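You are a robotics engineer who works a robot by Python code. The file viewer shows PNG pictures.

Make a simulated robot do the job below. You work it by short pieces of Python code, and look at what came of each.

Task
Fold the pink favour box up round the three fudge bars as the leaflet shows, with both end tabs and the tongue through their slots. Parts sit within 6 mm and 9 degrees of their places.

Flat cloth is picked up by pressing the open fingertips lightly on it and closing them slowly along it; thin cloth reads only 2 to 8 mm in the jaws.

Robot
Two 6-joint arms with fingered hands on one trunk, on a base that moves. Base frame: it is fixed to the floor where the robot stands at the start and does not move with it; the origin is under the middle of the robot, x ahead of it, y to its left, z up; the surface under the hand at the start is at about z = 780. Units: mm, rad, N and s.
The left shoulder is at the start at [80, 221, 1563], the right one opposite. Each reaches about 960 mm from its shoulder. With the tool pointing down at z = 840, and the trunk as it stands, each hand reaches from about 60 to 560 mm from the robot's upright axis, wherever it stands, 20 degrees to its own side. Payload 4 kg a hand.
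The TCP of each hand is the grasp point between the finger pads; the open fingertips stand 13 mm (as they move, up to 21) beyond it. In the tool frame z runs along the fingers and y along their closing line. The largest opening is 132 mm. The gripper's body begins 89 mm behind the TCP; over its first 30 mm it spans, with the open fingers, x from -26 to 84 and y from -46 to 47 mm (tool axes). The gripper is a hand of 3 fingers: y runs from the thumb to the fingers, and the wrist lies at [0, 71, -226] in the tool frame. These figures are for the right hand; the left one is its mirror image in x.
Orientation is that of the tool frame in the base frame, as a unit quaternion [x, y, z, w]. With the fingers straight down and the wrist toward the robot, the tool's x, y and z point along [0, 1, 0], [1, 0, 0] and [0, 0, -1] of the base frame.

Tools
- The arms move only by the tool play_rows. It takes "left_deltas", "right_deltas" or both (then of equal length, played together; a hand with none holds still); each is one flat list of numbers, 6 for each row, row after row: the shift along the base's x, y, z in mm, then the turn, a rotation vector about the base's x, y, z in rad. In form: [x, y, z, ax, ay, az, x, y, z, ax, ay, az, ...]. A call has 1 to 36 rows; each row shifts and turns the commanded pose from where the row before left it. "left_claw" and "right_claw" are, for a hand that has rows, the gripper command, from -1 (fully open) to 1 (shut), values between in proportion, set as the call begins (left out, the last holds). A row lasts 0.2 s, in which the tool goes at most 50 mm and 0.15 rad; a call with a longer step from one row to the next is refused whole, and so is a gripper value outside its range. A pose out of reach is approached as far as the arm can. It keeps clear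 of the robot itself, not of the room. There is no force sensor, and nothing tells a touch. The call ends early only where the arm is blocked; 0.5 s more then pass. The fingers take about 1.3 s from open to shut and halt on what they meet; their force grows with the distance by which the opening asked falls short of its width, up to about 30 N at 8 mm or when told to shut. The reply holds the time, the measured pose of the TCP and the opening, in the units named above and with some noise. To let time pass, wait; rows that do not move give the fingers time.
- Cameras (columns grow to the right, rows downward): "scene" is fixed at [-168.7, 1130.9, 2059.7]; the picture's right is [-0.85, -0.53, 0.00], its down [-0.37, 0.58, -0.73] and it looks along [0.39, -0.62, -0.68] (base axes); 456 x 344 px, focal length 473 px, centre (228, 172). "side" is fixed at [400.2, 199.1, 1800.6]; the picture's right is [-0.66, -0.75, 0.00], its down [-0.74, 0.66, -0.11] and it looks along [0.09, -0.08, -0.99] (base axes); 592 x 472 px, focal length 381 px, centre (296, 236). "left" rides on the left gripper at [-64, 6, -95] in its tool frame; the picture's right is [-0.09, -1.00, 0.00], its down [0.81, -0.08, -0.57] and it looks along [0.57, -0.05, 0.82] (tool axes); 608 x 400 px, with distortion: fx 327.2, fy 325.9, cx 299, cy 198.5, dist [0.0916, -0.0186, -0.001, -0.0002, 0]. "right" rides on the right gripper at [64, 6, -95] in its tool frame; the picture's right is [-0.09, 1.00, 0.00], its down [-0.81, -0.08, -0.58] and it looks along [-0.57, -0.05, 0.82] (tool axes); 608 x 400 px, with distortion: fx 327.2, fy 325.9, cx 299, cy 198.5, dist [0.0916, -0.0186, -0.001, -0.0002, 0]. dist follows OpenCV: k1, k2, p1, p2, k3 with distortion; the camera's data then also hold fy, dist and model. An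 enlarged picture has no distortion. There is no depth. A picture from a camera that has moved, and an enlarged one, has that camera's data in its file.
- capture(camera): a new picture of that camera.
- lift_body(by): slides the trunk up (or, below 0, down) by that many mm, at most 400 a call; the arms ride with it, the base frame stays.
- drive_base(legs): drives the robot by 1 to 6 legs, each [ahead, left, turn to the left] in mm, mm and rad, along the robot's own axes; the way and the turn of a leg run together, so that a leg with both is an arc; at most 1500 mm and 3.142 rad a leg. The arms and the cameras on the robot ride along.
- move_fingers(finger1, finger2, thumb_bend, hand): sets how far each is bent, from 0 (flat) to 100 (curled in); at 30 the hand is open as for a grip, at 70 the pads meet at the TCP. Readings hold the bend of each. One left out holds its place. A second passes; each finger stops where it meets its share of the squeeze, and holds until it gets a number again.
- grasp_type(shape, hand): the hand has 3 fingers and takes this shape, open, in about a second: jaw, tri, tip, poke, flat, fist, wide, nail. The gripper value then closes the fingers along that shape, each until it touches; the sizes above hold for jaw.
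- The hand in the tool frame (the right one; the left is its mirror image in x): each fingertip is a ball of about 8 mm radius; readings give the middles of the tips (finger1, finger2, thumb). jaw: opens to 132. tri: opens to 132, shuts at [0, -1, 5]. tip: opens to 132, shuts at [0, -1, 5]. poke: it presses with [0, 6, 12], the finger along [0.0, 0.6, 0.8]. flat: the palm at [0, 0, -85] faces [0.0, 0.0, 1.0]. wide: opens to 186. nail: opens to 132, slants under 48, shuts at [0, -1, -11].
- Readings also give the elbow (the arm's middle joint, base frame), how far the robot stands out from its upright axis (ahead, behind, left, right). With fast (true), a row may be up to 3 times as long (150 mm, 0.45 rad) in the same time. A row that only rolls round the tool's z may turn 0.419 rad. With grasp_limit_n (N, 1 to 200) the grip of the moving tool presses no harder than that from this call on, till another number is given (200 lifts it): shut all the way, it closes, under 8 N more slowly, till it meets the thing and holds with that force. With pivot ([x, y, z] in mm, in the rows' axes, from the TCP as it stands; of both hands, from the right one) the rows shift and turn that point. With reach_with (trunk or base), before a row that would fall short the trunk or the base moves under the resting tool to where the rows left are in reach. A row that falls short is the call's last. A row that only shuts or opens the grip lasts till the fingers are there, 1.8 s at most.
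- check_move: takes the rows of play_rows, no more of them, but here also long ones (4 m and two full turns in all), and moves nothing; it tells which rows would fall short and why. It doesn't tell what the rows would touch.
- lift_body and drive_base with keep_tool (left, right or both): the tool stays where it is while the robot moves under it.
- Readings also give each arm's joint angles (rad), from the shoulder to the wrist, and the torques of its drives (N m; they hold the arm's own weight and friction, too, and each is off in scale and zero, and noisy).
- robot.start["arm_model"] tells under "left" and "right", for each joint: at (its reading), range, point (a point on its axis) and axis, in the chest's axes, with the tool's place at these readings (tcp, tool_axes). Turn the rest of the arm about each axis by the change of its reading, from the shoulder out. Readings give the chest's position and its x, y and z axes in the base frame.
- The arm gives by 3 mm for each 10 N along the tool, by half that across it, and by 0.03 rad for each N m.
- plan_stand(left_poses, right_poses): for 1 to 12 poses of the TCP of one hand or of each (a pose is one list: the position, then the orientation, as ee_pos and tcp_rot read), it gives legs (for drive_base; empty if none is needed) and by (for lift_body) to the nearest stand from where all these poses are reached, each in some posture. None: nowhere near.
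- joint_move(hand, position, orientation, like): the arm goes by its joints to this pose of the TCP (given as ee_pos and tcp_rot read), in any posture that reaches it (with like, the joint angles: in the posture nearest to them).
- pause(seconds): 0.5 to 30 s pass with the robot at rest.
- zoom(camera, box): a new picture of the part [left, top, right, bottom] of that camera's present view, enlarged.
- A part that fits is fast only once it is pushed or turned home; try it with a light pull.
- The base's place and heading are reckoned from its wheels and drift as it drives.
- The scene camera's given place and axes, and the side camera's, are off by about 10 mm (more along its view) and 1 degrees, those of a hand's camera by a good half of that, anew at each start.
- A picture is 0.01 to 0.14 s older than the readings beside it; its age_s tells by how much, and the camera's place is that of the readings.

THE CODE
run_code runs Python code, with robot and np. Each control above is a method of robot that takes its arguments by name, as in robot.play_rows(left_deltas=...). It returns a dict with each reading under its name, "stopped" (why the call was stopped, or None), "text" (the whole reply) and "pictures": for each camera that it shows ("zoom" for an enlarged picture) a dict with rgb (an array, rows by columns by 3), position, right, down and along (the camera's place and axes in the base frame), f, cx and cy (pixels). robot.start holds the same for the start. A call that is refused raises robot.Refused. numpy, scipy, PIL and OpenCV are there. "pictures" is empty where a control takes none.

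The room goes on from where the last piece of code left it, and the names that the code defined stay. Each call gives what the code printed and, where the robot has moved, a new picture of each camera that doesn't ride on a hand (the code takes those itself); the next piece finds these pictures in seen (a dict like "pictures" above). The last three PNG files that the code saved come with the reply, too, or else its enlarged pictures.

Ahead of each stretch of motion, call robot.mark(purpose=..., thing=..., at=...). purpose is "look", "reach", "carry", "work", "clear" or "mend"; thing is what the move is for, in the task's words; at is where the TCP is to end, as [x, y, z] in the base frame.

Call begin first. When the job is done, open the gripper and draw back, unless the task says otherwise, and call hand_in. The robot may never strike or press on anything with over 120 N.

Request:
begin()

```text
The code runs in /workdir/runs/start0.
time_s: 0.0
left_ee_pos: [728.5, 221.7, 1031.8]
left_tcp_rot: [0.685, 0.685, 0.175, 0.175]
left_finger_gap: 131.7
left_shape: jaw
left_bend: [30.0, 30.0, 30.0]
left_fingertips: [[-12.0, 74.3, 5.3], [12.3, 73.6, 5.3], [0.5, -74.5, 4.4]]
left_joint angles: [0.0, 0.641, 0.0, 0.988, 0.0, -1.824, 0.0]
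left_joint torques: [2.44, 21.36, 1.76, 5.81, 0.03, 0.04, 0.4]
left_elbow: [335.1, 221.4, 1286.9]
right_ee_pos: [567.0, 23.6, 977.0]
right_tcp_rot: [0.707, 0.708, -0.001, -0.001]
right_finger_gap: 132.1
right_shape: jaw
right_bend: [30.0, 30.0, 30.0]
right_fingertips: [[11.4, 74.3, 4.3], [-12.4, 74.9, 5.4], [0.0, -75.1, 4.4]]
right_joint angles: [-0.414, 0.721, 0.0, 0.663, 0.29, -2.019, 0.454]
right_joint torques: [-0.61, 20.47, 0.14, 5.63, 0.07, -0.42, -0.21]
right_elbow: [332.9, -108.5, 1306.9]
trunk travel left (down, up): [-815.0, 25.0]
robot x, y, heading: [2.1, 1.2, -0.003]
stands out: [807.0, 290.0, 294.0, 314.0]
chest position: [5.9, 1.7, 1561.5]
chest axes: [[1.0, 0.0, -0.0035], [0.0, 1.0, -0.0007], [0.0035, 0.0007, 1.0]]
at 0 s; pictures: scene, side
```

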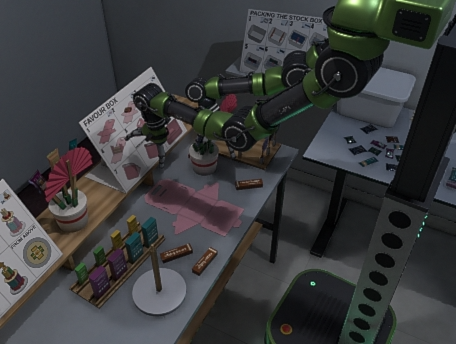

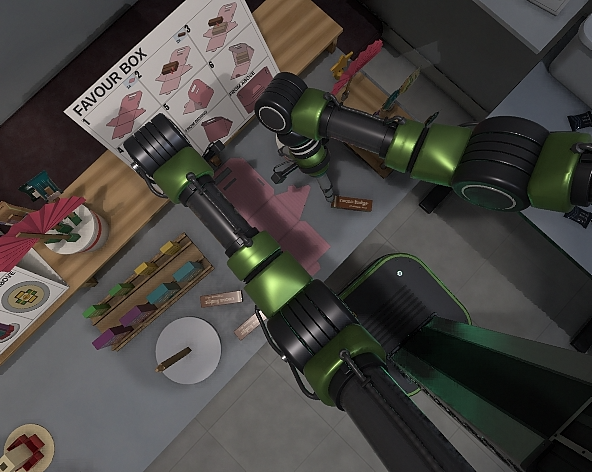

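```python
from PIL import Image
import os
print(robot.start.keys())
print(robot.start['text'] if 'text' in robot.start else '')
def save(r,name,key=None):
    p=r['pictures']; k=key or list(p.keys())[0]
    Image.fromarray(p[k]['rgb']).save(name); return p[k]
z=robot.zoom(camera='side',box=[60,0,290,180]); save(z,'leaf_side.png')
l=robot.capture(camera='left'); save(l,'left.png')
r=robot.capture(camera='right'); save(r,'right.png')
print(z['text']); print(l['text'])
```

```text
dict_keys(['stopped', 'text', 'time_s', 'left_ee_pos', 'left_tcp_rot', 'left_finger_gap', 'left_shape', 'left_bend', 'left_fingertips', 'left_joint angles', 'left_joint torques', 'left_elbow', 'right_ee_pos', 'right_tcp_rot', 'right_finger_gap', 'right_shape', 'right_bend', 'right_fingertips', 'right_joint angles', 'right_joint torques', 'right_elbow', 'trunk travel left (down, up)', 'robot x, y, heading', 'stands out', 'chest position', 'chest axes', 'pictures', 'arm_model'])
time_s: 0.0
left_ee_pos: [728.5, 221.7, 1031.8]
left_tcp_rot: [0.685, 0.685, 0.175, 0.175]
left_finger_gap: 131.7
left_shape: jaw
left_bend: [30.0, 30.0, 30.0]
left_fingertips: [[-12.0, 74.3, 5.3], [12.3, 73.6, 5.3], [0.5, -74.5, 4.4]]
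left_joint angles: [0.0, 0.641, 0.0, 0.988, 0.0, -1.824, 0.0]
left_joint torques: [2.44, 21.36, 1.76, 5.81, 0.03, 0.04, 0.4]
left_elbow: [335.1, 221.4, 1286.9]
right_ee_pos: [567.0, 23.6, 977.0]
right_tcp_rot: [0.707, 0.708, -0.001, -0.001]
right_finger_gap: 132.1
right_shape: jaw
right_bend: [30.0, 30.0, 30.0]
right_fingertips: [[11.4, 74.3, 4.3], [-12.4, 74.9, 5.4], [0.0, -75.1, 4.4]]
right_joint angles: [-0.414, 0.721, 0.0, 0.663, 0.29, -2.019, 0.454]
right_joint torques: [-0.61, 20.47, 0.14, 5.63, 0.07, -0.42, -0.21]
right_elbow: [332.9, -108.5, 1306.9]
trunk travel left (down, up): [-815.0, 25.0]
robot x, y, heading: [2.1, 1.2, -0.003]
stands out: [807.0, 290.0, 294.0, 314.0]
chest position: [5.9, 1.7, 1561.5]
chest axes: [[1.0, 0.0, -0.0035], [0.0, 1.0, -0.0007], [0.0035, 0.0007, 1.0]]
2.57 times; it has an f, cx and cy of its own
taken
at 0 s; pictures: leaf_side.png, left.png, right.png
```

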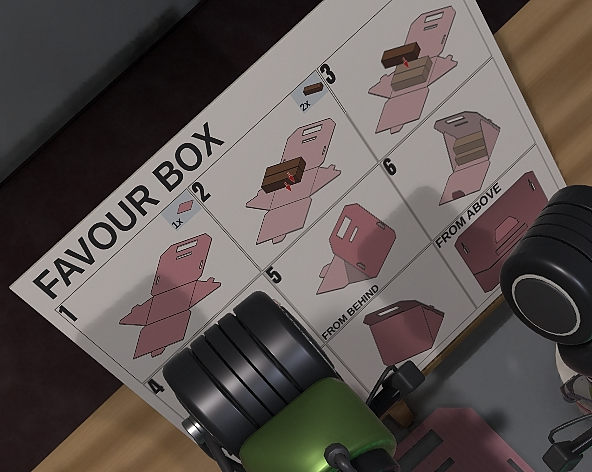

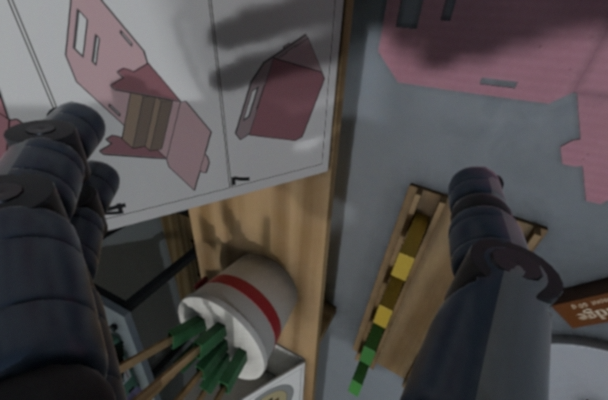

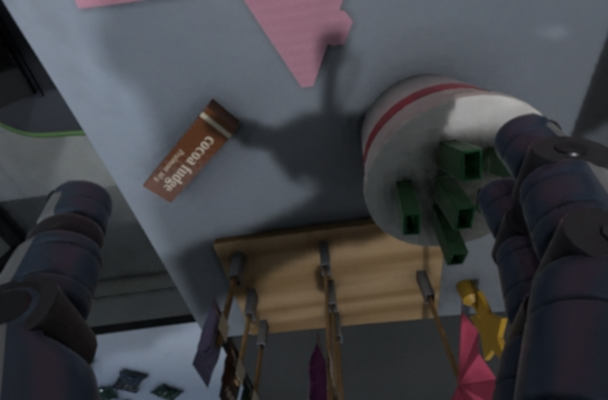

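```python
z=robot.zoom(camera='scene',box=[75,65,205,195]); save(z,'a.png')
z=robot.zoom(camera='side',box=[150,0,250,80]); save(z,'b.png')
z=robot.zoom(camera='side',box=[185,65,285,145]); save(z,'c.png')
print(robot.start['arm_model'])
```

```text
{'left': {'at': [0.0, 0.64071, 0.0, 0.98733, 0.0, -1.82369, 0.0], 'range': [[-1.8675, 1.8675], [-1.15192, 2.16421], [0.0, 0.0], [0.03491, 2.56563], [-2.86234, 2.86234], [-2.00713, 2.00713], [-3.00197, 3.00197]], 'point': [[74.1, 219.7, 104.2], [74.5, 219.8, 0.6], [142.0, 219.8, -89.4], [330.0, 219.9, -276.5], [441.6, 220.0, -307.7], [673.7, 220.0, -293.6], [660.3, 220.0, -362.3]], 'axis': [[-0.0035, -0.0007, 1.0], [0.0, -1.0, -0.0007], [0.0, 0.0, 0.0], [0.0, -1.0, -0.0007], [-0.9982, 0.0, -0.0606], [0.0, -1.0, -0.0007], [0.191, -0.0007, 0.9816]], 'slides': [False, False, False, False, False, False, False], 'tcp': [721.2, 220.1, -525.2], 'tool_axes': [[-0.0001, 1.0, 0.0007], [0.8747, -0.0003, 0.4846], [0.4846, 0.0007, -0.8747]]}, 'right': {'at': [-0.41417, 0.72082, 0.0, 0.66288, 0.29025, -2.01952, 0.45431], 'range': [[-1.8675, 1.8675], [-1.15192, 2.16421], [0.0, 0.0], [0.03491, 2.56563], [-2.86234, 2.86234], [-2.00713, 2.00713], [-3.00197, 3.00197]], 'point': [[74.1, -222.0, 103.9], [74.5, -221.9, 0.3], [142.7, -192.0, -84.0], [328.0, -110.6, -255.4], [420.2, -70.2, -312.7], [629.5, 21.8, -355.2], [584.9, 21.9, -409.1]], 'axis': [[0.0035, 0.0007, -1.0], [0.4025, -0.9154, 0.0008], [0.0, 0.0, 0.0], [0.4025, -0.9154, 0.0008], [0.9001, 0.3956, -0.1826], [0.3379, -0.8984, -0.2806], [-0.6383, 0.0004, -0.7698]], 'slides': [False, False, False, False, False, False, False], 'tcp': [560.1, 22.0, -581.2], 'tool_axes': [[-0.0001, 1.0, 0.0006], [1.0, 0.0001, 0.0058], [0.0058, 0.0006, -1.0]]}}
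at 0 s; pictures: a.png, b.png, c.png
```

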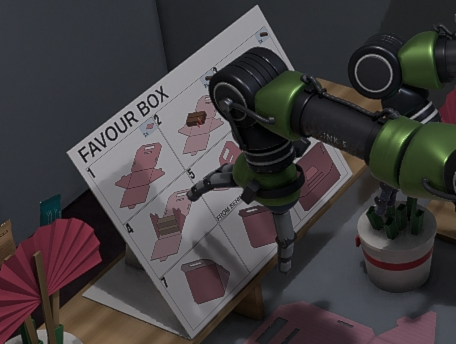

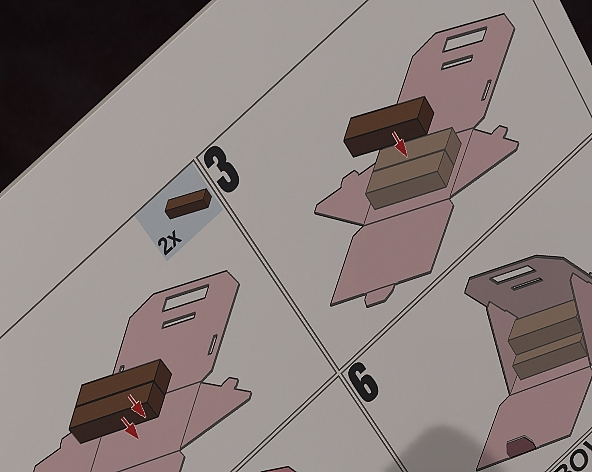

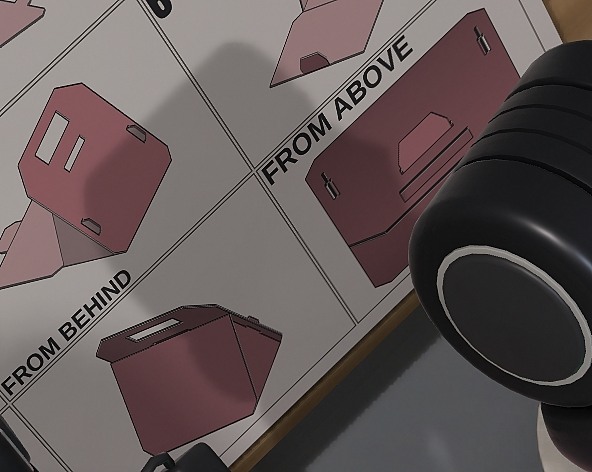

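```python
z=robot.zoom(camera='side',box=[205,30,275,85]); save(z,'a.png')
z=robot.zoom(camera='left',box=[40,0,340,200]); save(z,'b.png')
z=robot.zoom(camera='side',box=[165,65,235,120]); save(z,'c.png')
```

```text
at 0 s; pictures: a.png, b.png, c.png
```

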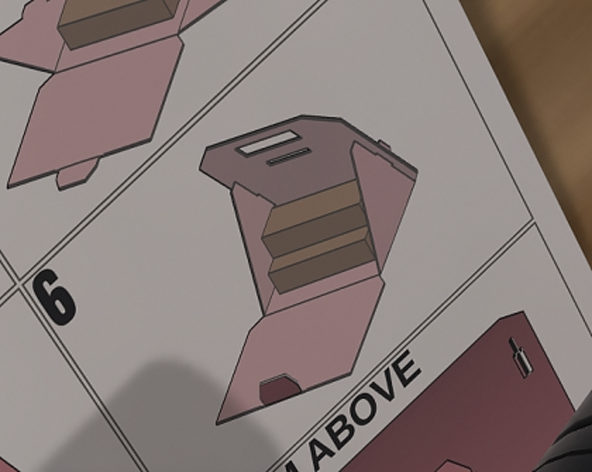

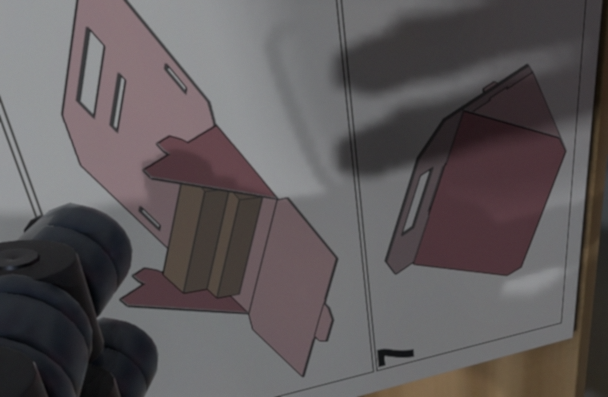

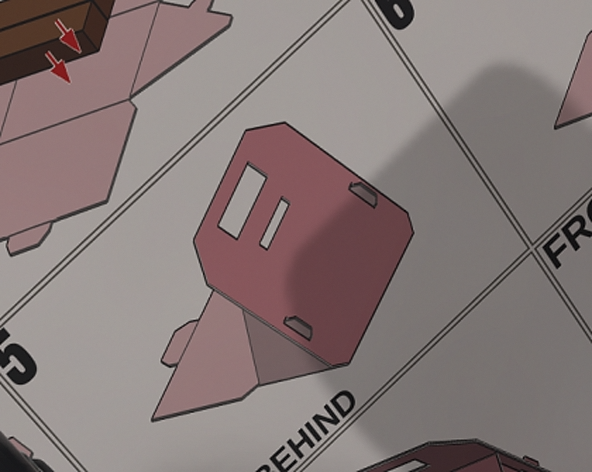

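```python
zs1=save(robot.zoom(camera='scene',box=[135,160,265,258]),'a.png')
zs2=save(robot.zoom(camera='side',box=[195,145,375,290]),'b.png')
zs3=save(robot.zoom(camera='side',box=[185,270,285,350]),'c.png')
for z in (zs1,zs2,zs3): print({k:v for k,v in z.items() if k!='rgb'})
```

```text
{'position': array([-168.7, 1130.9, 2059.7]), 'right': array([-0.8451, -0.5346,  0.    ]), 'down': array([-0.3657,  0.5781, -0.7294]), 'along': array([ 0.3899, -0.6164, -0.6841]), 'f': 1657.6, 'cx': 326.2, 'cy': 42.2, 'age_s': 0.081}
{'position': array([ 400.2,  199.1, 1800.6]), 'right': array([-0.6626, -0.749 ,  0.    ]), 'down': array([-0.7441,  0.6583, -0.1142]), 'along': array([ 0.0855, -0.0757, -0.9935]), 'f': 1239.4, 'cx': 331.8, 'cy': 296.2, 'age_s': 0.041}
{'position': array([ 400.2,  199.1, 1800.6]), 'right': array([-0.6626, -0.749 ,  0.    ]), 'down': array([-0.7441,  0.6583, -0.1142]), 'along': array([ 0.0855, -0.0757, -0.9935]), 'f': 2246.4, 'cx': 655.9, 'cy': -200.6, 'age_s': 0.041}
at 0 s; pictures: a.png, b.png, c.png
```

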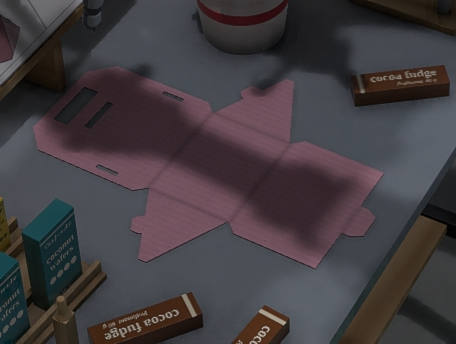

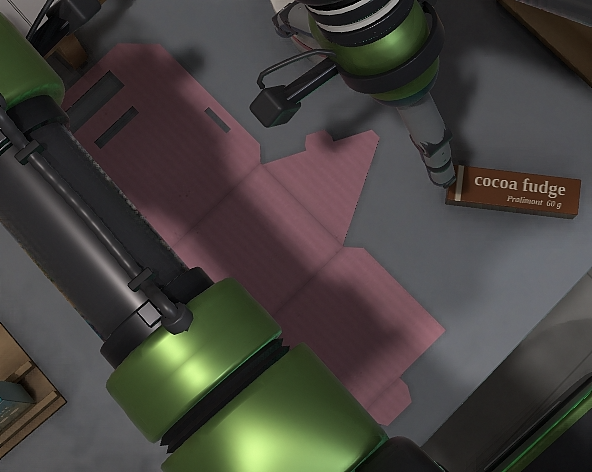

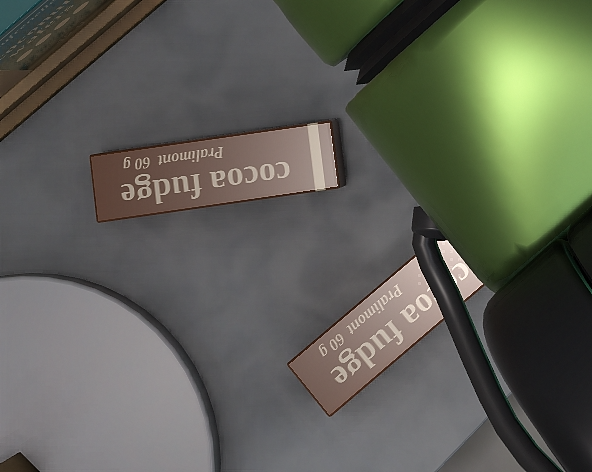

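```python
import cv2
from PIL import ImageDraw
from scipy.spatial.transform import Rotation as Rot
def proj(c,P):
    P=np.asarray(P,float); d=P-np.asarray(c['position'])
    x=d@c['right']; y=d@c['down']; z=d@c['along']
    x=x/z;y=y/z
    if c.get('dist') is not None:
        k1,k2,p1,p2,k3=c['dist']; r2=x*x+y*y
        f=1+k1*r2+k2*r2*r2+k3*r2**3
        x,y=x*f+2*p1*x*y+p2*(r2+2*x*x), y*f+p1*(r2+2*y*y)+2*p2*x*y
    return np.stack([c['f']*x+c['cx'], c.get('fy',c['f'])*y+c['cy']],-1)
def ray(c,uv):
    x=(uv[0]-c['cx'])/c['f']; y=(uv[1]-c['cy'])/c.get('fy',c['f'])
    if c.get('dist') is not None:
        p=cv2.undistortPoints(np.array([[[uv[0],uv[1]]]],float),np.array([[c['f'],0,c['cx']],[0,c.get('fy',c['f']),c['cy']],[0,0,1]]),np.array(c['dist'],float))[0,0]; x,y=p
    d=x*np.asarray(c['right'])+y*np.asarray(c['down'])+np.asarray(c['along'])
    return d/np.linalg.norm(d)
def bp(c,uv,z=780):
    d=ray(c,uv); p=np.asarray(c['position']); return p+d*(z-p[2])/d[2]
def tri(obs):
    A=np.zeros((3,3));b=np.zeros(3)
    for c,uv in obs:
        d=ray(c,uv);M=np.eye(3)-np.outer(d,d);A+=M;b+=M@np.asarray(c['position'])
    return np.linalg.solve(A,b)
def top(cs,x0,x1,y0,y1,s=2,z=780,grid=50,gain=1.5):
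    # image: up=+x, left=+y
    H=int((x1-x0)*s);W=int((y1-y0)*s)
    X=x1-(np.arange(H)+.5)/s;Y=y1-(np.arange(W)+.5)/s
    P=np.stack(np.broadcast_arrays(X[:,None],Y[None,:],z),-1)
    out=np.zeros((H,W,3),np.uint8)
    if isinstance(cs,dict): cs=[cs]
    for c in cs:
        uv=proj(c,P).astype(np.float32)
        im=cv2.remap(c['rgb'],uv[...,0]-0.5,uv[...,1]-0.5,cv2.INTER_CUBIC)
        h,w=c['rgb'].shape[:2]
        m=(uv[...,0]>1)&(uv[...,0]<w-1)&(uv[...,1]>1)&(uv[...,1]<h-1)&((P-np.asarray(c['position']))@c['along']>0)
        out[m]=im[m]
    out=np.clip(out*float(gain),0,255).astype(np.uint8)
    I=Image.fromarray(out);D=ImageDraw.Draw(I)
    if grid:
        for x in np.arange(np.ceil(x0/grid)*grid,x1,grid):
            D.text((2,(x1-x)*s),str(int(x)),fill=(255,255,0))
            for y in np.arange(np.ceil(y0/grid)*grid,y1,grid):
                u,v=(y1-y)*s,(x1-x)*s; D.line([u-3,v,u+3,v],fill=(0,255,255));D.line([u,v-3,u,v+3],fill=(0,255,255))
        for y in np.arange(np.ceil(y0/grid)*grid,y1,grid): D.text(((y1-y)*s,2),str(int(y)),fill=(255,255,0))
    return I
def tiles(cam,x0,y0,x1,y1,w):
    out=[]
    W,H={'scene':(456,344),'side':(592,472)}[cam]
    h=w*H/W
    for x in np.arange(x0,x1,w-4):
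        for y in np.arange(y0,y1,h-4):
            b=[int(x),int(y),int(min(W,x+w)),int(min(H,y+h))]
            out.append(robot.zoom(camera=cam,box=b)['pictures']['zoom'])
    return out
Ts=tiles('scene',125,125,290,300,80)
Td=tiles('side',170,120,400,370,100)
top([robot.start['pictures']['scene']]+Ts,330,830,-120,520,1.7).save('a.png')
top([robot.start['pictures']['side']]+Td,330,830,-120,520,1.7).save('b.png')
L0=l['pictures']['left'];R0=r['pictures']['right']
print({k:v for k,v in L0.items() if k!='rgb'})
top([L0,R0],330,830,-120,520,1.7).save('c.png')
```

```text
{'position': array([ 688.1,  157.8, 1117.3]), 'right': array([-0.8742, -0.093 , -0.4767]), 'down': array([-0.3425,  0.814 ,  0.4692]), 'along': array([ 0.3444,  0.5734, -0.7434]), 'f': 327.2, 'cx': 299.0, 'cy': 198.5, 'fy': 325.9, 'dist': array([ 0.0916, -0.0186, -0.001 , -0.0002,  0.    ]), 'model': 'radial', 'age_s': 0.037}
at 0 s; pictures: a.png, b.png, c.png
```

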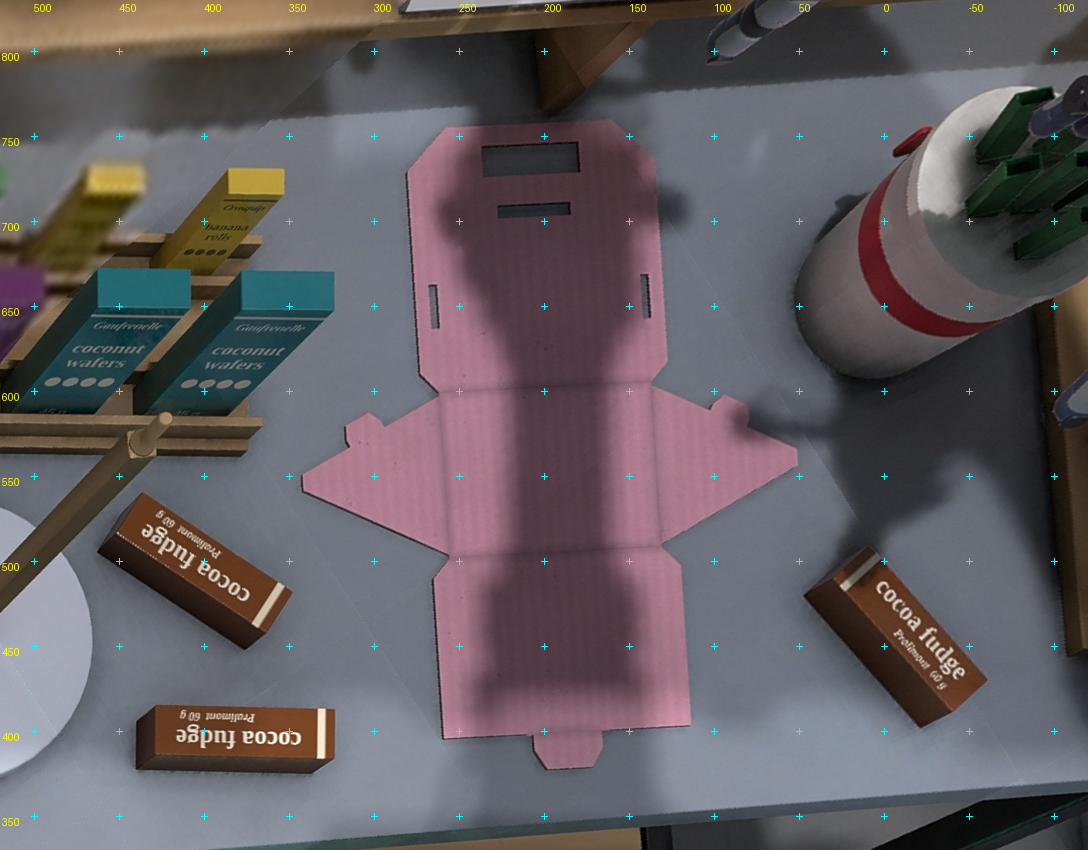

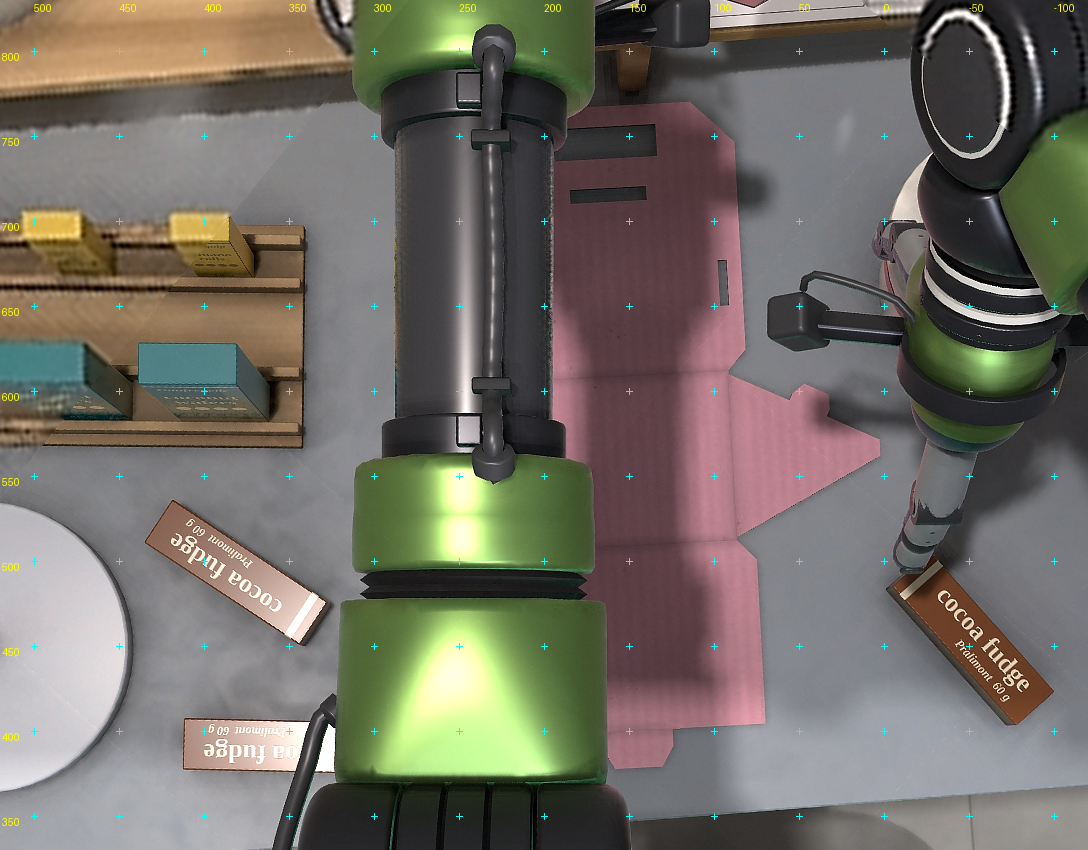

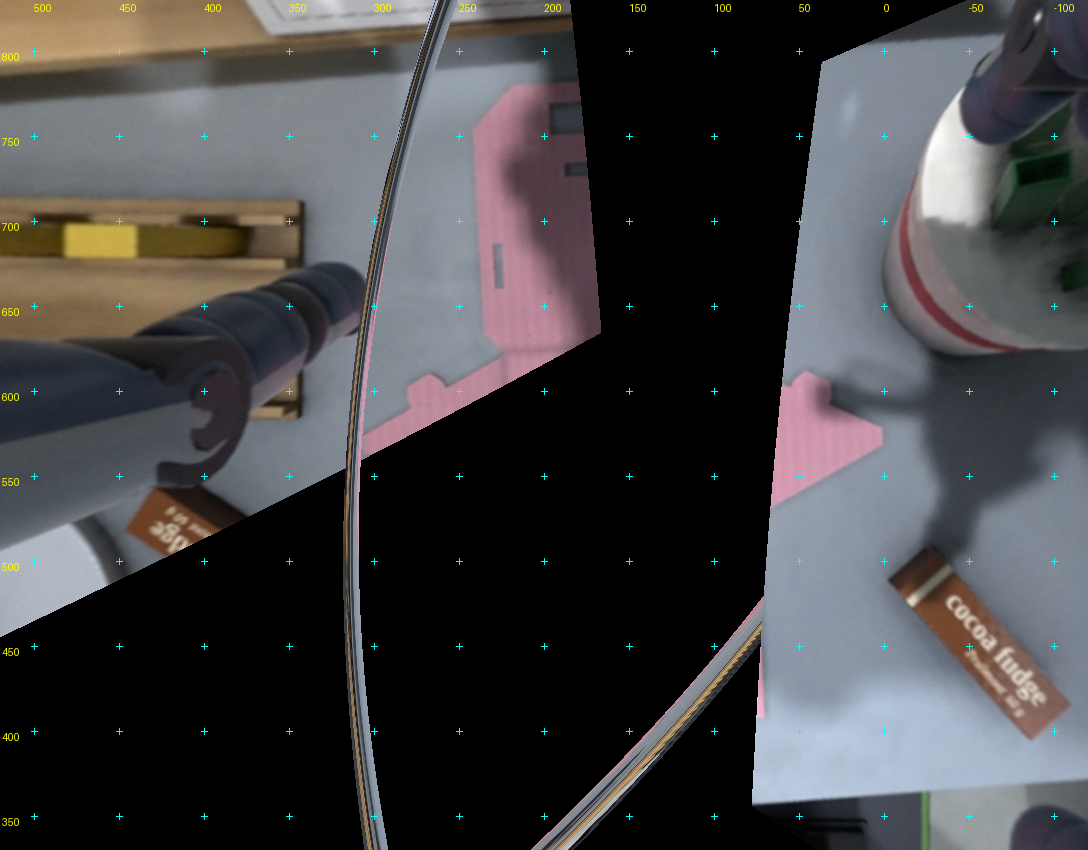

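```python
def sheet(ims,name,cols=2):
    ims=[Image.fromarray(i) if isinstance(i,np.ndarray) else (Image.fromarray(i['rgb']) if isinstance(i,dict) else i) for i in ims]
    w=max(i.width for i in ims);h=max(i.height for i in ims);rows=(len(ims)+cols-1)//cols
    S=Image.new('RGB',(w*cols,h*rows))
    for k,i in enumerate(ims): S.paste(i,((k%cols)*w,(k//cols)*h))
    S.save(name)
def Z(cam,box): return robot.zoom(camera=cam,box=[int(round(b)) for b in box])['pictures']['zoom']
def br(c,g=1.6):
    a=c['rgb'] if isinstance(c,dict) else c
    return (255*np.clip((a/255.)**(1/g),0,1)).astype(np.uint8)
a=[Z('right',[20,160,170,260]),Z('right',[460,100,608,200]),Z('left',[420,150,570,250]),Z('left',[0,90,180,210])]
sheet([br(x) for x in a],'a.png')
a=[Z('scene',[110,105,186,175]),Z('side',[270,140,370,220]),Z('scene',[160,200,236,257]),Z('scene',[135,170,211,227])]
sheet([br(x) for x in a],'b.png')
```

```text
at 0 s; pictures: a.png, b.png
```

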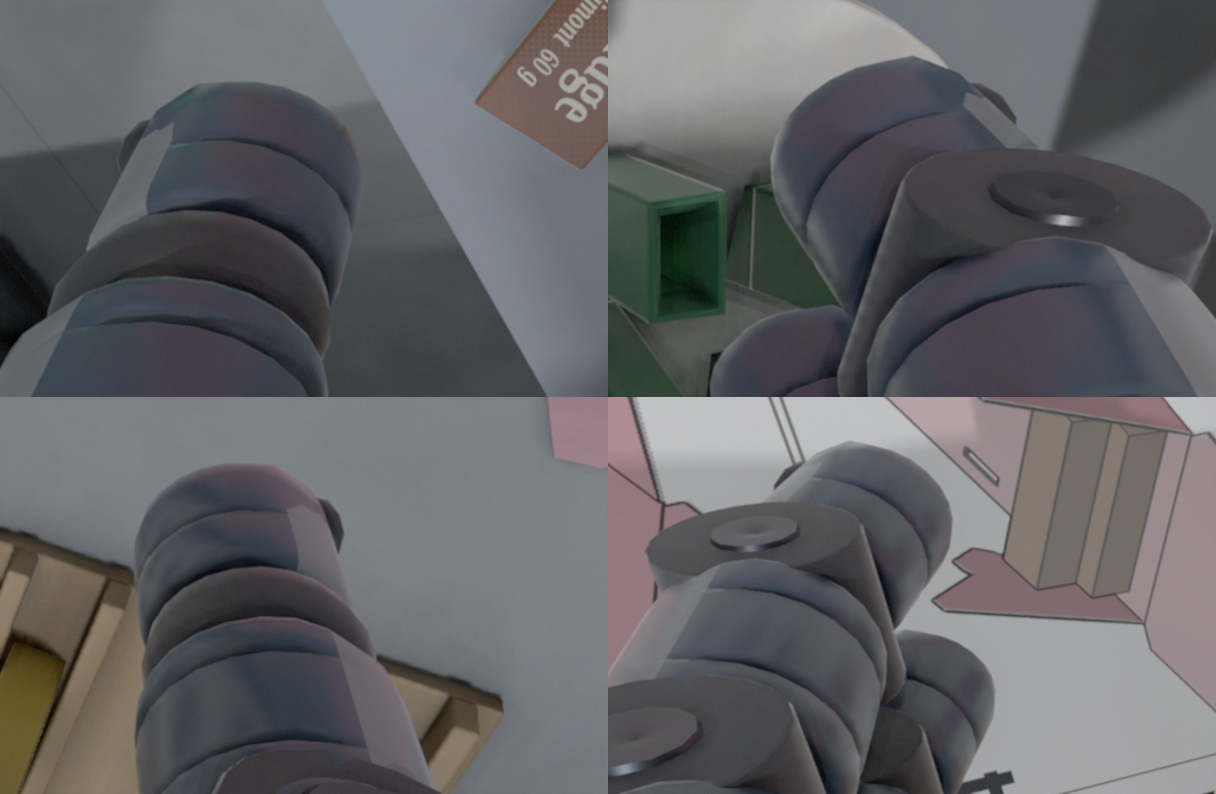

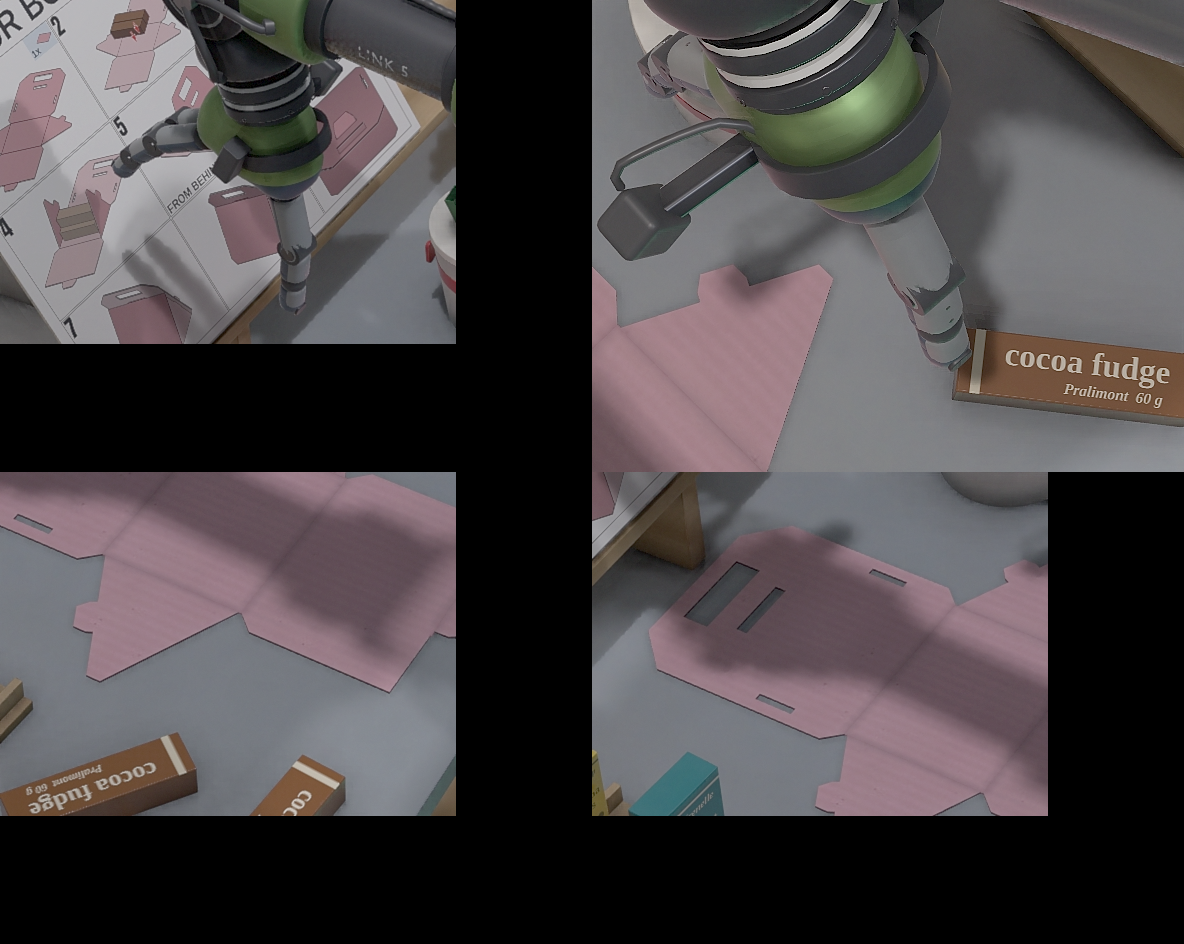

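```python
from scipy.optimize import least_squares
AM=robot.start['arm_model']
ST=dict(robot.start)
JI=[0,1,3,4,5,6]
def fk(h,q,chest=None):
    m=AM[h]; R=np.eye(3);t=np.zeros(3);pts=[]
    for j in JI:
        p=np.array(m['point'][j]);a=np.array(m['axis'][j]);a=a/np.linalg.norm(a)
        pts.append(R@p+t)
        Rj=Rot.from_rotvec(a*(q[j]-m['at'][j])).as_matrix()
        t=R@(p-Rj@p)+t; R=R@Rj
    T=np.array(m['tool_axes']).T
    C=np.array(ST['chest axes']).T; c=np.array(ST['chest position'] if chest is None else chest)
    return C@(R@np.array(m['tcp'])+t)+c, C@R@T, [C@p+c for p in pts]
def ik(h,p,R,q0=None,chest=None,multi=False):
    m=AM[h];lo=np.array([m['range'][j][0] for j in JI]);hi=np.array([m['range'][j][1] for j in JI])
    def full(x):
        q=np.zeros(7);q[JI]=x;return q
    def f(x):
        pp,RR,_=fk(h,full(x),chest)
        return np.r_[pp-p,200*Rot.from_matrix(RR@R.T).as_rotvec()]
    starts=[np.array(ST[h+'_joint angles'] if q0 is None else q0)[JI]]
    if multi:
        for a in (-2,0,2):
            for b in (-1.2,1.2):
                for c in (-2,0,2): starts.append(np.array([0,0.5,1.2,a,b,c]))
    out=[]
    for s in starts:
        r=least_squares(f,np.clip(s,lo+1e-3,hi-1e-3),bounds=(lo,hi),max_nfev=40)
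        e=np.linalg.norm(r.fun);q=full(r.x)
        if not multi: return q,e
        if e<1 and not any(np.abs(q-o).max()<.05 for o in out): out.append(q)
    return out
def RT(z,y):
    z=np.array(z,float);z/=np.linalg.norm(z);y=np.array(y,float);y-=z*(y@z);y/=np.linalg.norm(y)
    return np.stack([np.cross(y,z),y,z],1)
def Rdown(yawdeg): # direction of tool y (thumb->fingers)
    a=np.radians(yawdeg);return RT([0,0,-1],[np.cos(a),np.sin(a),0])
np.set_printoptions(precision=2,suppress=True,linewidth=170)
for h in('left','right'):
    print(fk(h,ST[h+'_joint angles'])[0],ST[h+'_ee_pos'])
import time;t=time.time()
for dz in (0,-150):
  ch=np.array(ST['chest position'])+[0,0,dz]
  for h in('left','right'):
    for yaw in (0,90,-90,180):
        print(dz,h,yaw,ik(h,np.array([560,150,800.]),Rdown(yaw),chest=ch,multi=True))
print(time.time()-t)
```

```text
[ 725.51  221.43 1034.06] [728.5, 221.7, 1031.8]
[564.27  23.29 978.41] [567.0, 23.6, 977.0]
0 left 0 []
0 left 90 [array([-0.  ,  0.56,  0.  ,  0.35,  0.82, -1.08,  1.11]), array([-0.  ,  0.56,  0.  ,  0.35, -2.33,  1.08, -2.03])]
0 left -90 []
0 left 180 [array([-0.17,  0.23,  0.  ,  0.91, -0.25, -0.46, -2.78])]
0 right 0 []
0 right 90 []
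0 right -90 []
0 right 180 []
-150 left 0 []
-150 left 90 [array([-0.  ,  0.27,  0.  ,  1.31,  0.7 , -1.58,  1.58]), array([-0.  ,  0.27,  0.  ,  1.31, -2.44,  1.58, -1.56])]
-150 left -90 [array([-0.29,  0.33,  0.  ,  1.22, -0.68, -1.74, -1.34]), array([-0.29,  0.33,  0.  ,  1.22,  2.47,  1.74,  1.81])]
-150 left 180 [array([-0.17,  0.09,  0.  ,  1.54, -0.14, -0.95, -2.93])]
-150 right 0 []
-150 right 90 []
-150 right -90 [array([-0.56,  0.57,  0.  ,  0.85,  0.66, -1.1 ,  1.92]), array([-0.56,  0.57,  0.  ,  0.85, -2.48,  1.1 , -1.23])]
-150 right 180 [array([-0.74,  0.51,  0.  ,  0.94, -0.55, -0.97, -2.2 ]), array([-0.74,  0.51,  0.  ,  0.94,  2.59,  0.97,  0.94])]
30.74677848815918
at 0 s; pictures: none, as the robot has not moved
```

```python
a=[Z('scene',[170,170,400,344]),Z('side',[280,200,480,360]),Z('scene',[60,200,240,336]),Z('side',[70,220,250,400])]
sheet([br(x) for x in a],'a.png')
b=[Z('scene',[160,70,310,184]),Z('side',[260,20,460,180]),Z('scene',[60,130,210,244]),Z('side',[0,60,260,270])]
sheet([br(x) for x in b],'b.png')
```

```text
at 0 s; pictures: a.png, b.png
```

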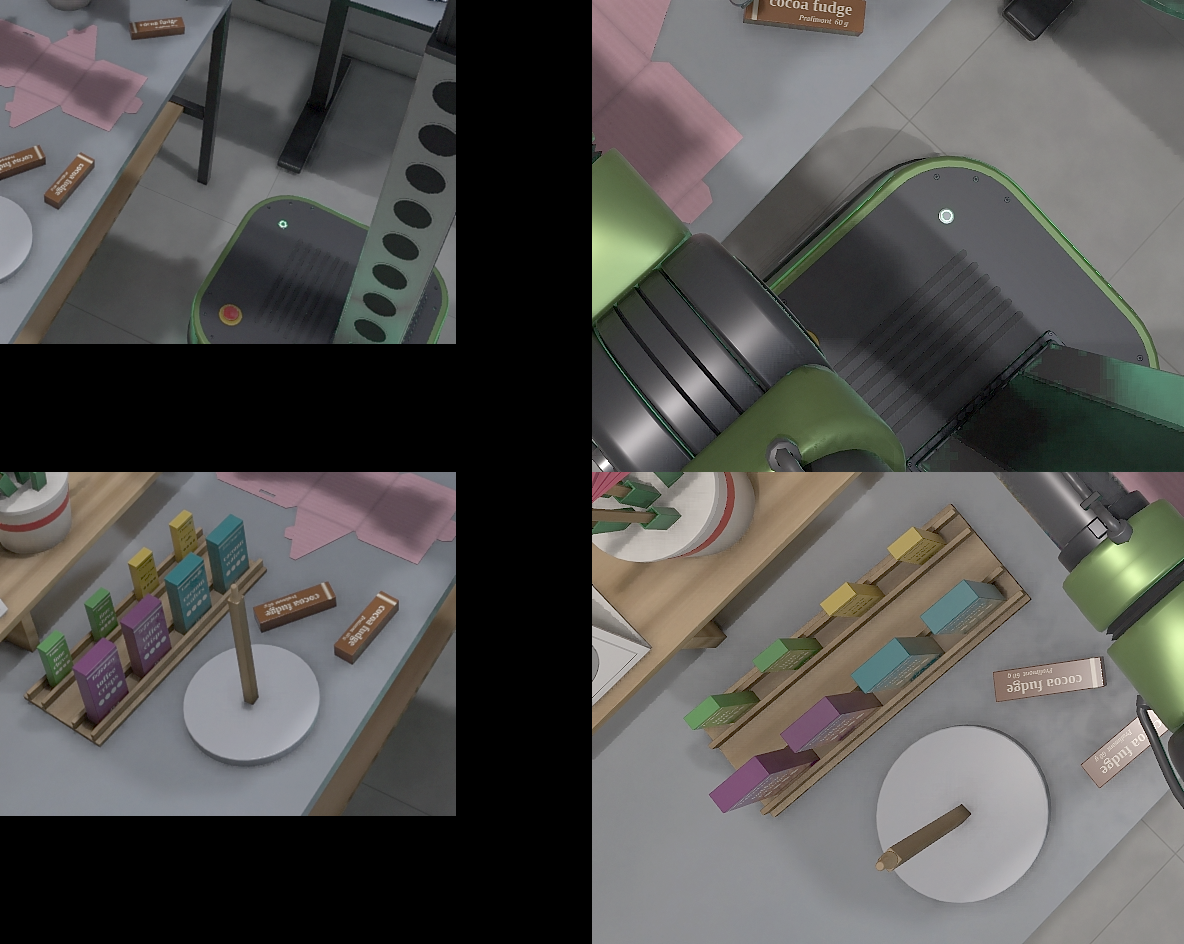

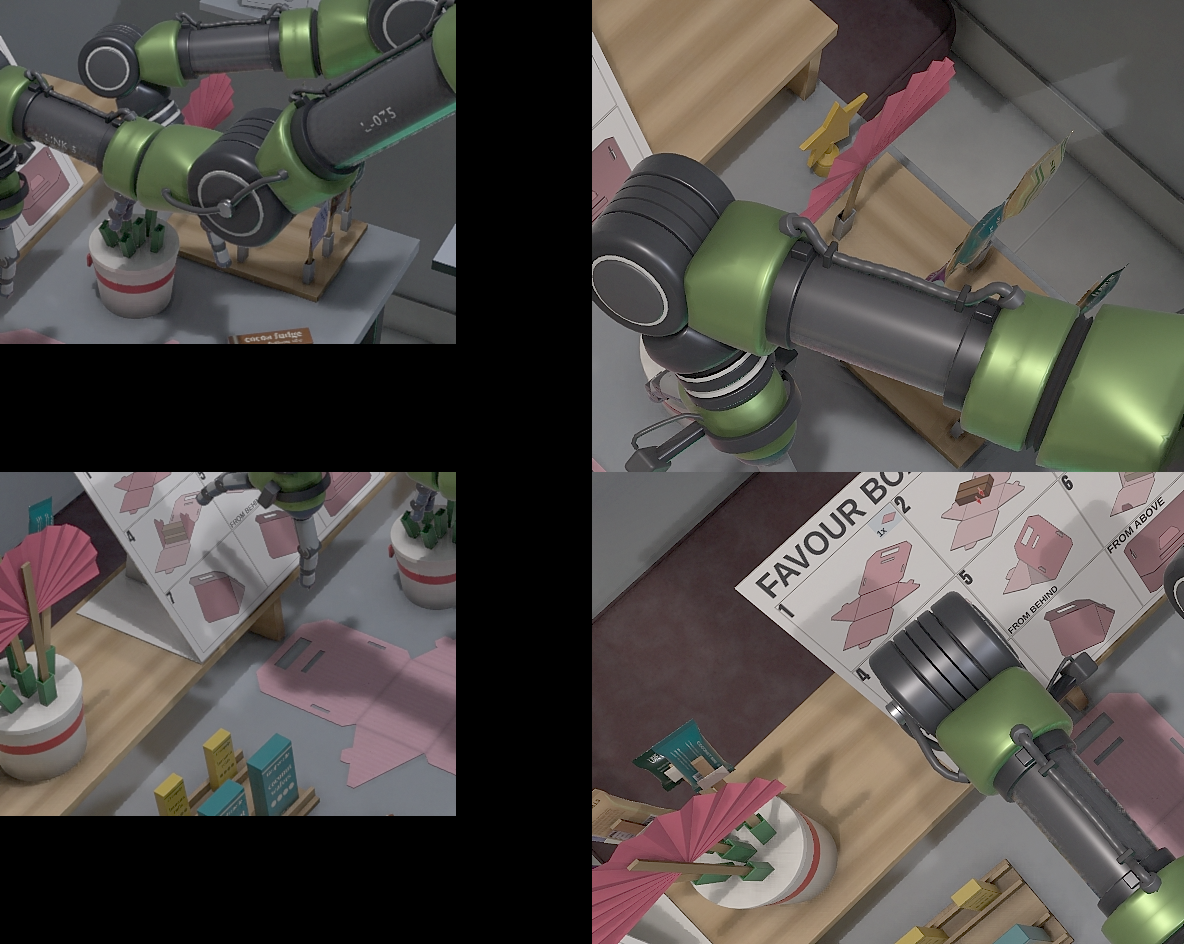

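```python
top(Ts,365,775,40,355,2.6,grid=20,gain=1.7).save('a.png')
top(Td,365,785,-10,220,2.6,grid=20,gain=1.7).save('b.png')
```

```text
at 0 s; pictures: a.png, b.png
```

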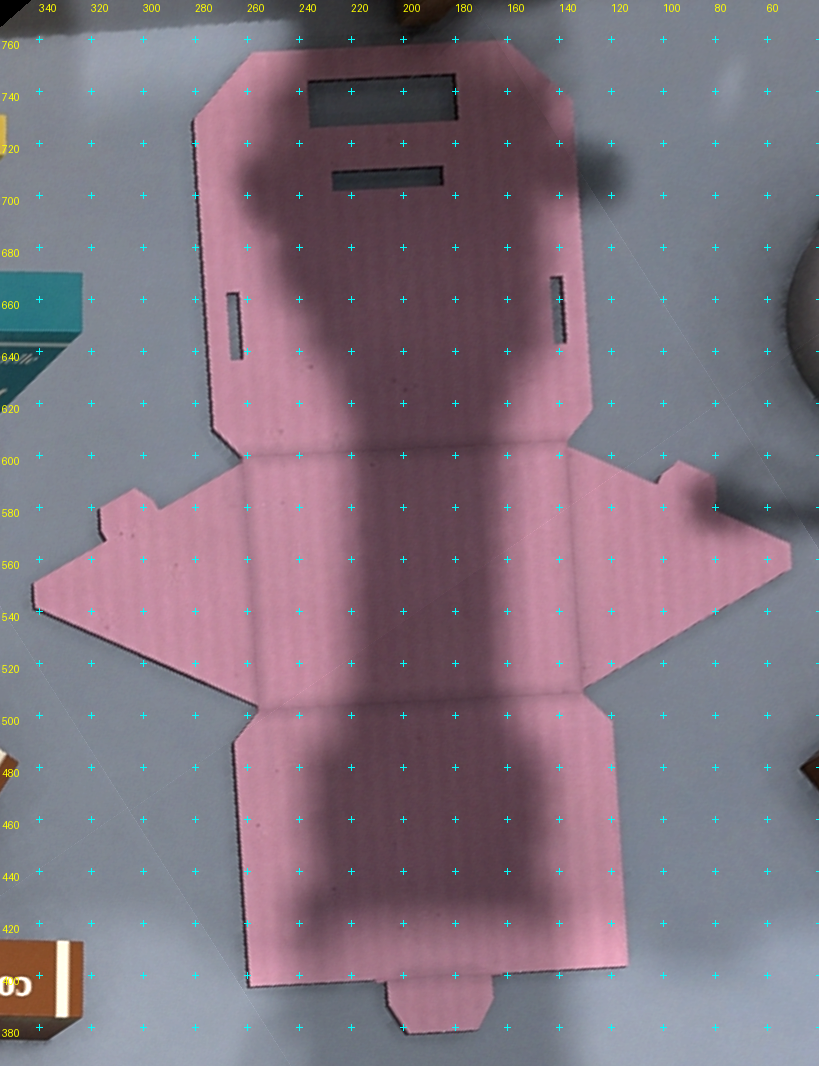

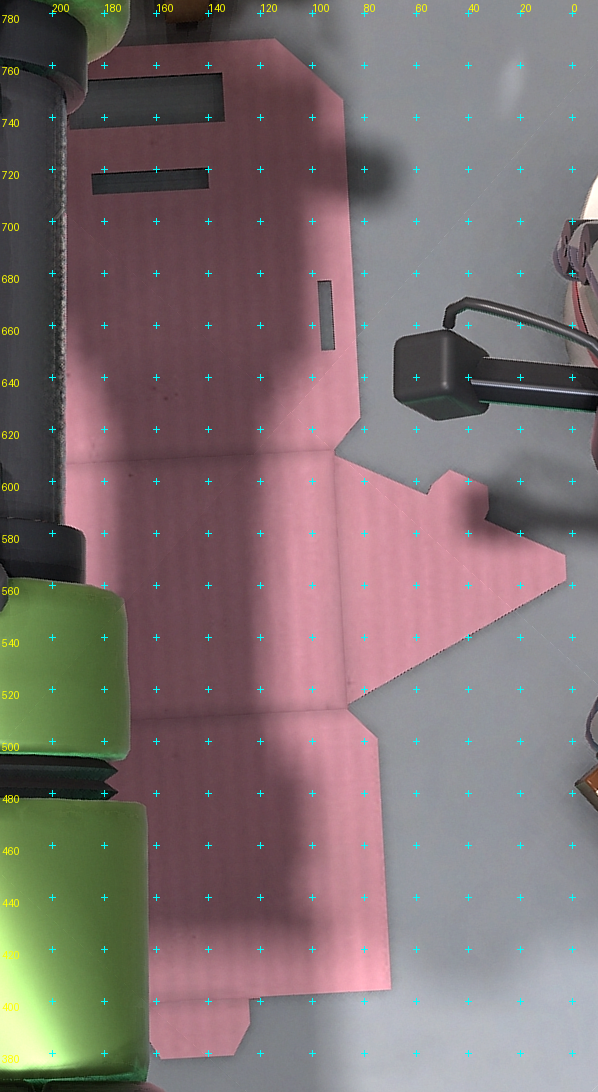

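```python
from scipy.ndimage import map_coordinates, gaussian_filter
px=lambda u,v:np.array([785-v/2.6,220-u/2.6])
half=[(275,39),(343,99),(360,417),(334,452),(427,494),(432,482),(450,470),(487,486),(489,508),(484,519),(566,555),(567,580),(347,707),(378,740),(391,990),(249,998),(250,1024),(234,1055)]
holes=[(223,73),(225,121),(208,169),(209,188),(317,281),(331,280),(335,349),(322,350)]
pose0=np.array([558.5,152.5,np.radians(2.9)])
def R2(a): return np.array([[np.cos(a),-np.sin(a)],[np.sin(a),np.cos(a)]])
V0=np.array([R2(-pose0[2])@(px(*p)-pose0[:2]) for p in half+holes])
print(V0)
def polys(V):
    m=V*[1,-1]
    out=np.vstack([V[:18],m[:18][::-1]])
    return [out,np.array([V[18],m[18],m[19],V[19]]),np.array([V[20],m[20],m[21],V[21]]),V[22:26][::-1],m[22:26]]
def edges(V):
    E=[]
    for P in polys(V):
        for i in range(len(P)): E.append((P[i],P[(i+1)%len(P)]))
    return np.array(E)
CAMC={k:np.zeros(6) for k in('scene','side','left','right')}
def cc(c,name,par=None):
    p=CAMC[name] if par is None else par
    A=np.stack([c['right'],c['down'],c['along']],1)
    U,_,Vt=np.linalg.svd(A);A=U@Vt
    B=A@Rot.from_rotvec(p[3:]).as_matrix()
    d=dict(c);d['position']=np.asarray(c['position'])+A@p[:3];d['right'],d['down'],d['along']=B.T
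    return d
TH=1.5
def W(uv,pose,z): 
    uv=np.asarray(uv,float);xy=uv@R2(pose[2]).T+pose[:2]
    return np.concatenate([xy,np.broadcast_to(z,xy.shape[:-1])[...,None]],-1)
def pink(c):
    if 'pk' not in c:
        a=gaussian_filter(c['rgb'].astype(float),(0.6,0.6,0));c['pk']=(a[...,0]-a[...,1]);c['lum']=a.sum(2)
    return c['pk'],c['lum']
def find_edges(c,name,V,pose,zt,rng=4,step=4,sel=None):
    pk,lum=pink(c);C=cc(c,name);E=edges(V);obs=[];h,w=pk.shape
    ts=np.arange(-rng-2,rng+2.01,0.1)
    for i,(a,b) in enumerate(E):
        L=np.linalg.norm(b-a);d=(b-a)/L;n=np.array([-d[1],d[0]]) # outward
        k=max(1,int((L-4)/step))
        for s in (np.linspace(2.5,L-2.5,k) if k>1 else [L/2]):
            p=a+d*s
            if sel is not None and not sel(p): continue
            P=W(p+ts[:,None]*n,pose,zt+TH)
            dd=P-C['position']
            if np.any(dd@C['along']<0.55*np.linalg.norm(dd,axis=1)): continue
            uv=proj(C,P)
            if uv.min()<3 or uv[:,0].max()>w-3 or uv[:,1].max()>h-3: continue
            v=map_coordinates(pk,[uv[:,1]-.5,uv[:,0]-.5],order=1);lm=map_coordinates(lum,[uv[:,1]-.5,uv[:,0]-.5],order=1)
            r=v/lm;vi,vo=v[:10].mean(),v[-10:].mean()
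            if not(0.07<r[:10].mean()<0.2 and -0.05<r[-10:].mean()<0.03): continue
            if not 0.7<lm[-10:].mean()/lm[:10].mean()<1.3: continue
            m=(vi+vo)/2;j=np.where((v[:-1]>=m)&(v[1:]<m))[0]
            if len(j)!=1: continue
            j=j[0];f=(v[j]-m)/(v[j]-v[j+1]);obs.append((i,*(uv[j]*(1-f)+uv[j+1]*f)))
    return np.array(obs).reshape(-1,3)
def rays(c,uv):
    uv=np.asarray(uv,float).reshape(-1,2)
    if c.get('dist') is not None:
        xy=cv2.undistortPoints(uv[:,None,:],np.array([[c['f'],0,c['cx']],[0,c.get('fy',c['f']),c['cy']],[0,0,1]]),np.array(c['dist'],float))[:,0]
    else: xy=(uv-[c['cx'],c['cy']])/c['f']
    return np.c_[xy,np.ones(len(xy))]
def edge_res(C,rc,idx,E,pose,zt):
    d=rc@np.stack([C['right'],C['down'],C['along']]);p=C['position']
    P=p+d*((zt+TH-p[2])/d[:,2])[:,None]
    q=(P[:,:2]-pose[:2])@R2(pose[2]);a=E[idx,0];t=E[idx,1]-a;t/=np.linalg.norm(t,axis=1)[:,None]
    return -(q-a)[:,0]*t[:,1]+(q-a)[:,1]*t[:,0]
# orientation check: outward normal
E=edges(V0);print(E[1], 'area',[cv2.contourArea(p.astype(np.float32),True) for p in polys(V0)])
Lz=[Z('left',[380,0,608,150]),Z('left',[456,100,608,200])];Rz=[Z('right',[220,0,380,105]),Z('right',[50,0,210,105])]
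print({k:v for k,v in Lz[0].items() if k!='rgb'})
```

```text
[[ 209.29  -48.92]
 [ 184.92  -73.87]
 [  62.44  -74.22]
 [  49.5   -63.55]
 [  31.56  -98.45]
 [  36.07 -100.61]
 [  40.33 -107.76]
 [  33.46 -121.66]
 [  24.98 -122.  ]
 [  20.85 -119.86]
 [   5.42 -150.66]
 [  -4.2  -150.56]
 [ -48.7   -63.58]
 [ -61.98  -74.84]
 [-158.27  -74.97]
 [-158.57  -20.27]
 [-168.58  -20.15]
 [-180.18  -13.4 ]
 [ 197.24  -28.28]
 [ 178.77  -28.12]
 [ 160.66  -20.65]
 [ 153.34  -20.67]
 [ 115.52  -60.34]
 [ 115.63  -65.74]
 [  89.05  -65.94]
 [  88.92  -60.92]]
[[184.92 -73.87]
 [ 62.44 -74.22]] area [-62363.31269657227, 1042.157522398542, 302.3998919458245, 138.46145210326358, 138.46145210326358]
{'position': array([ 688.1,  157.8, 1117.3]), 'right': array([-0.87, -0.09, -0.48]), 'down': array([-0.34,  0.81,  0.47]), 'along': array([ 0.34,  0.57, -0.74]), 'f': 884.1, 'cx': -195.0, 'cy': 519.9, 'age_s': 0.037}
at 0 s; pictures: 055_zoom.png, 056_zoom.png, 057_zoom.png
```

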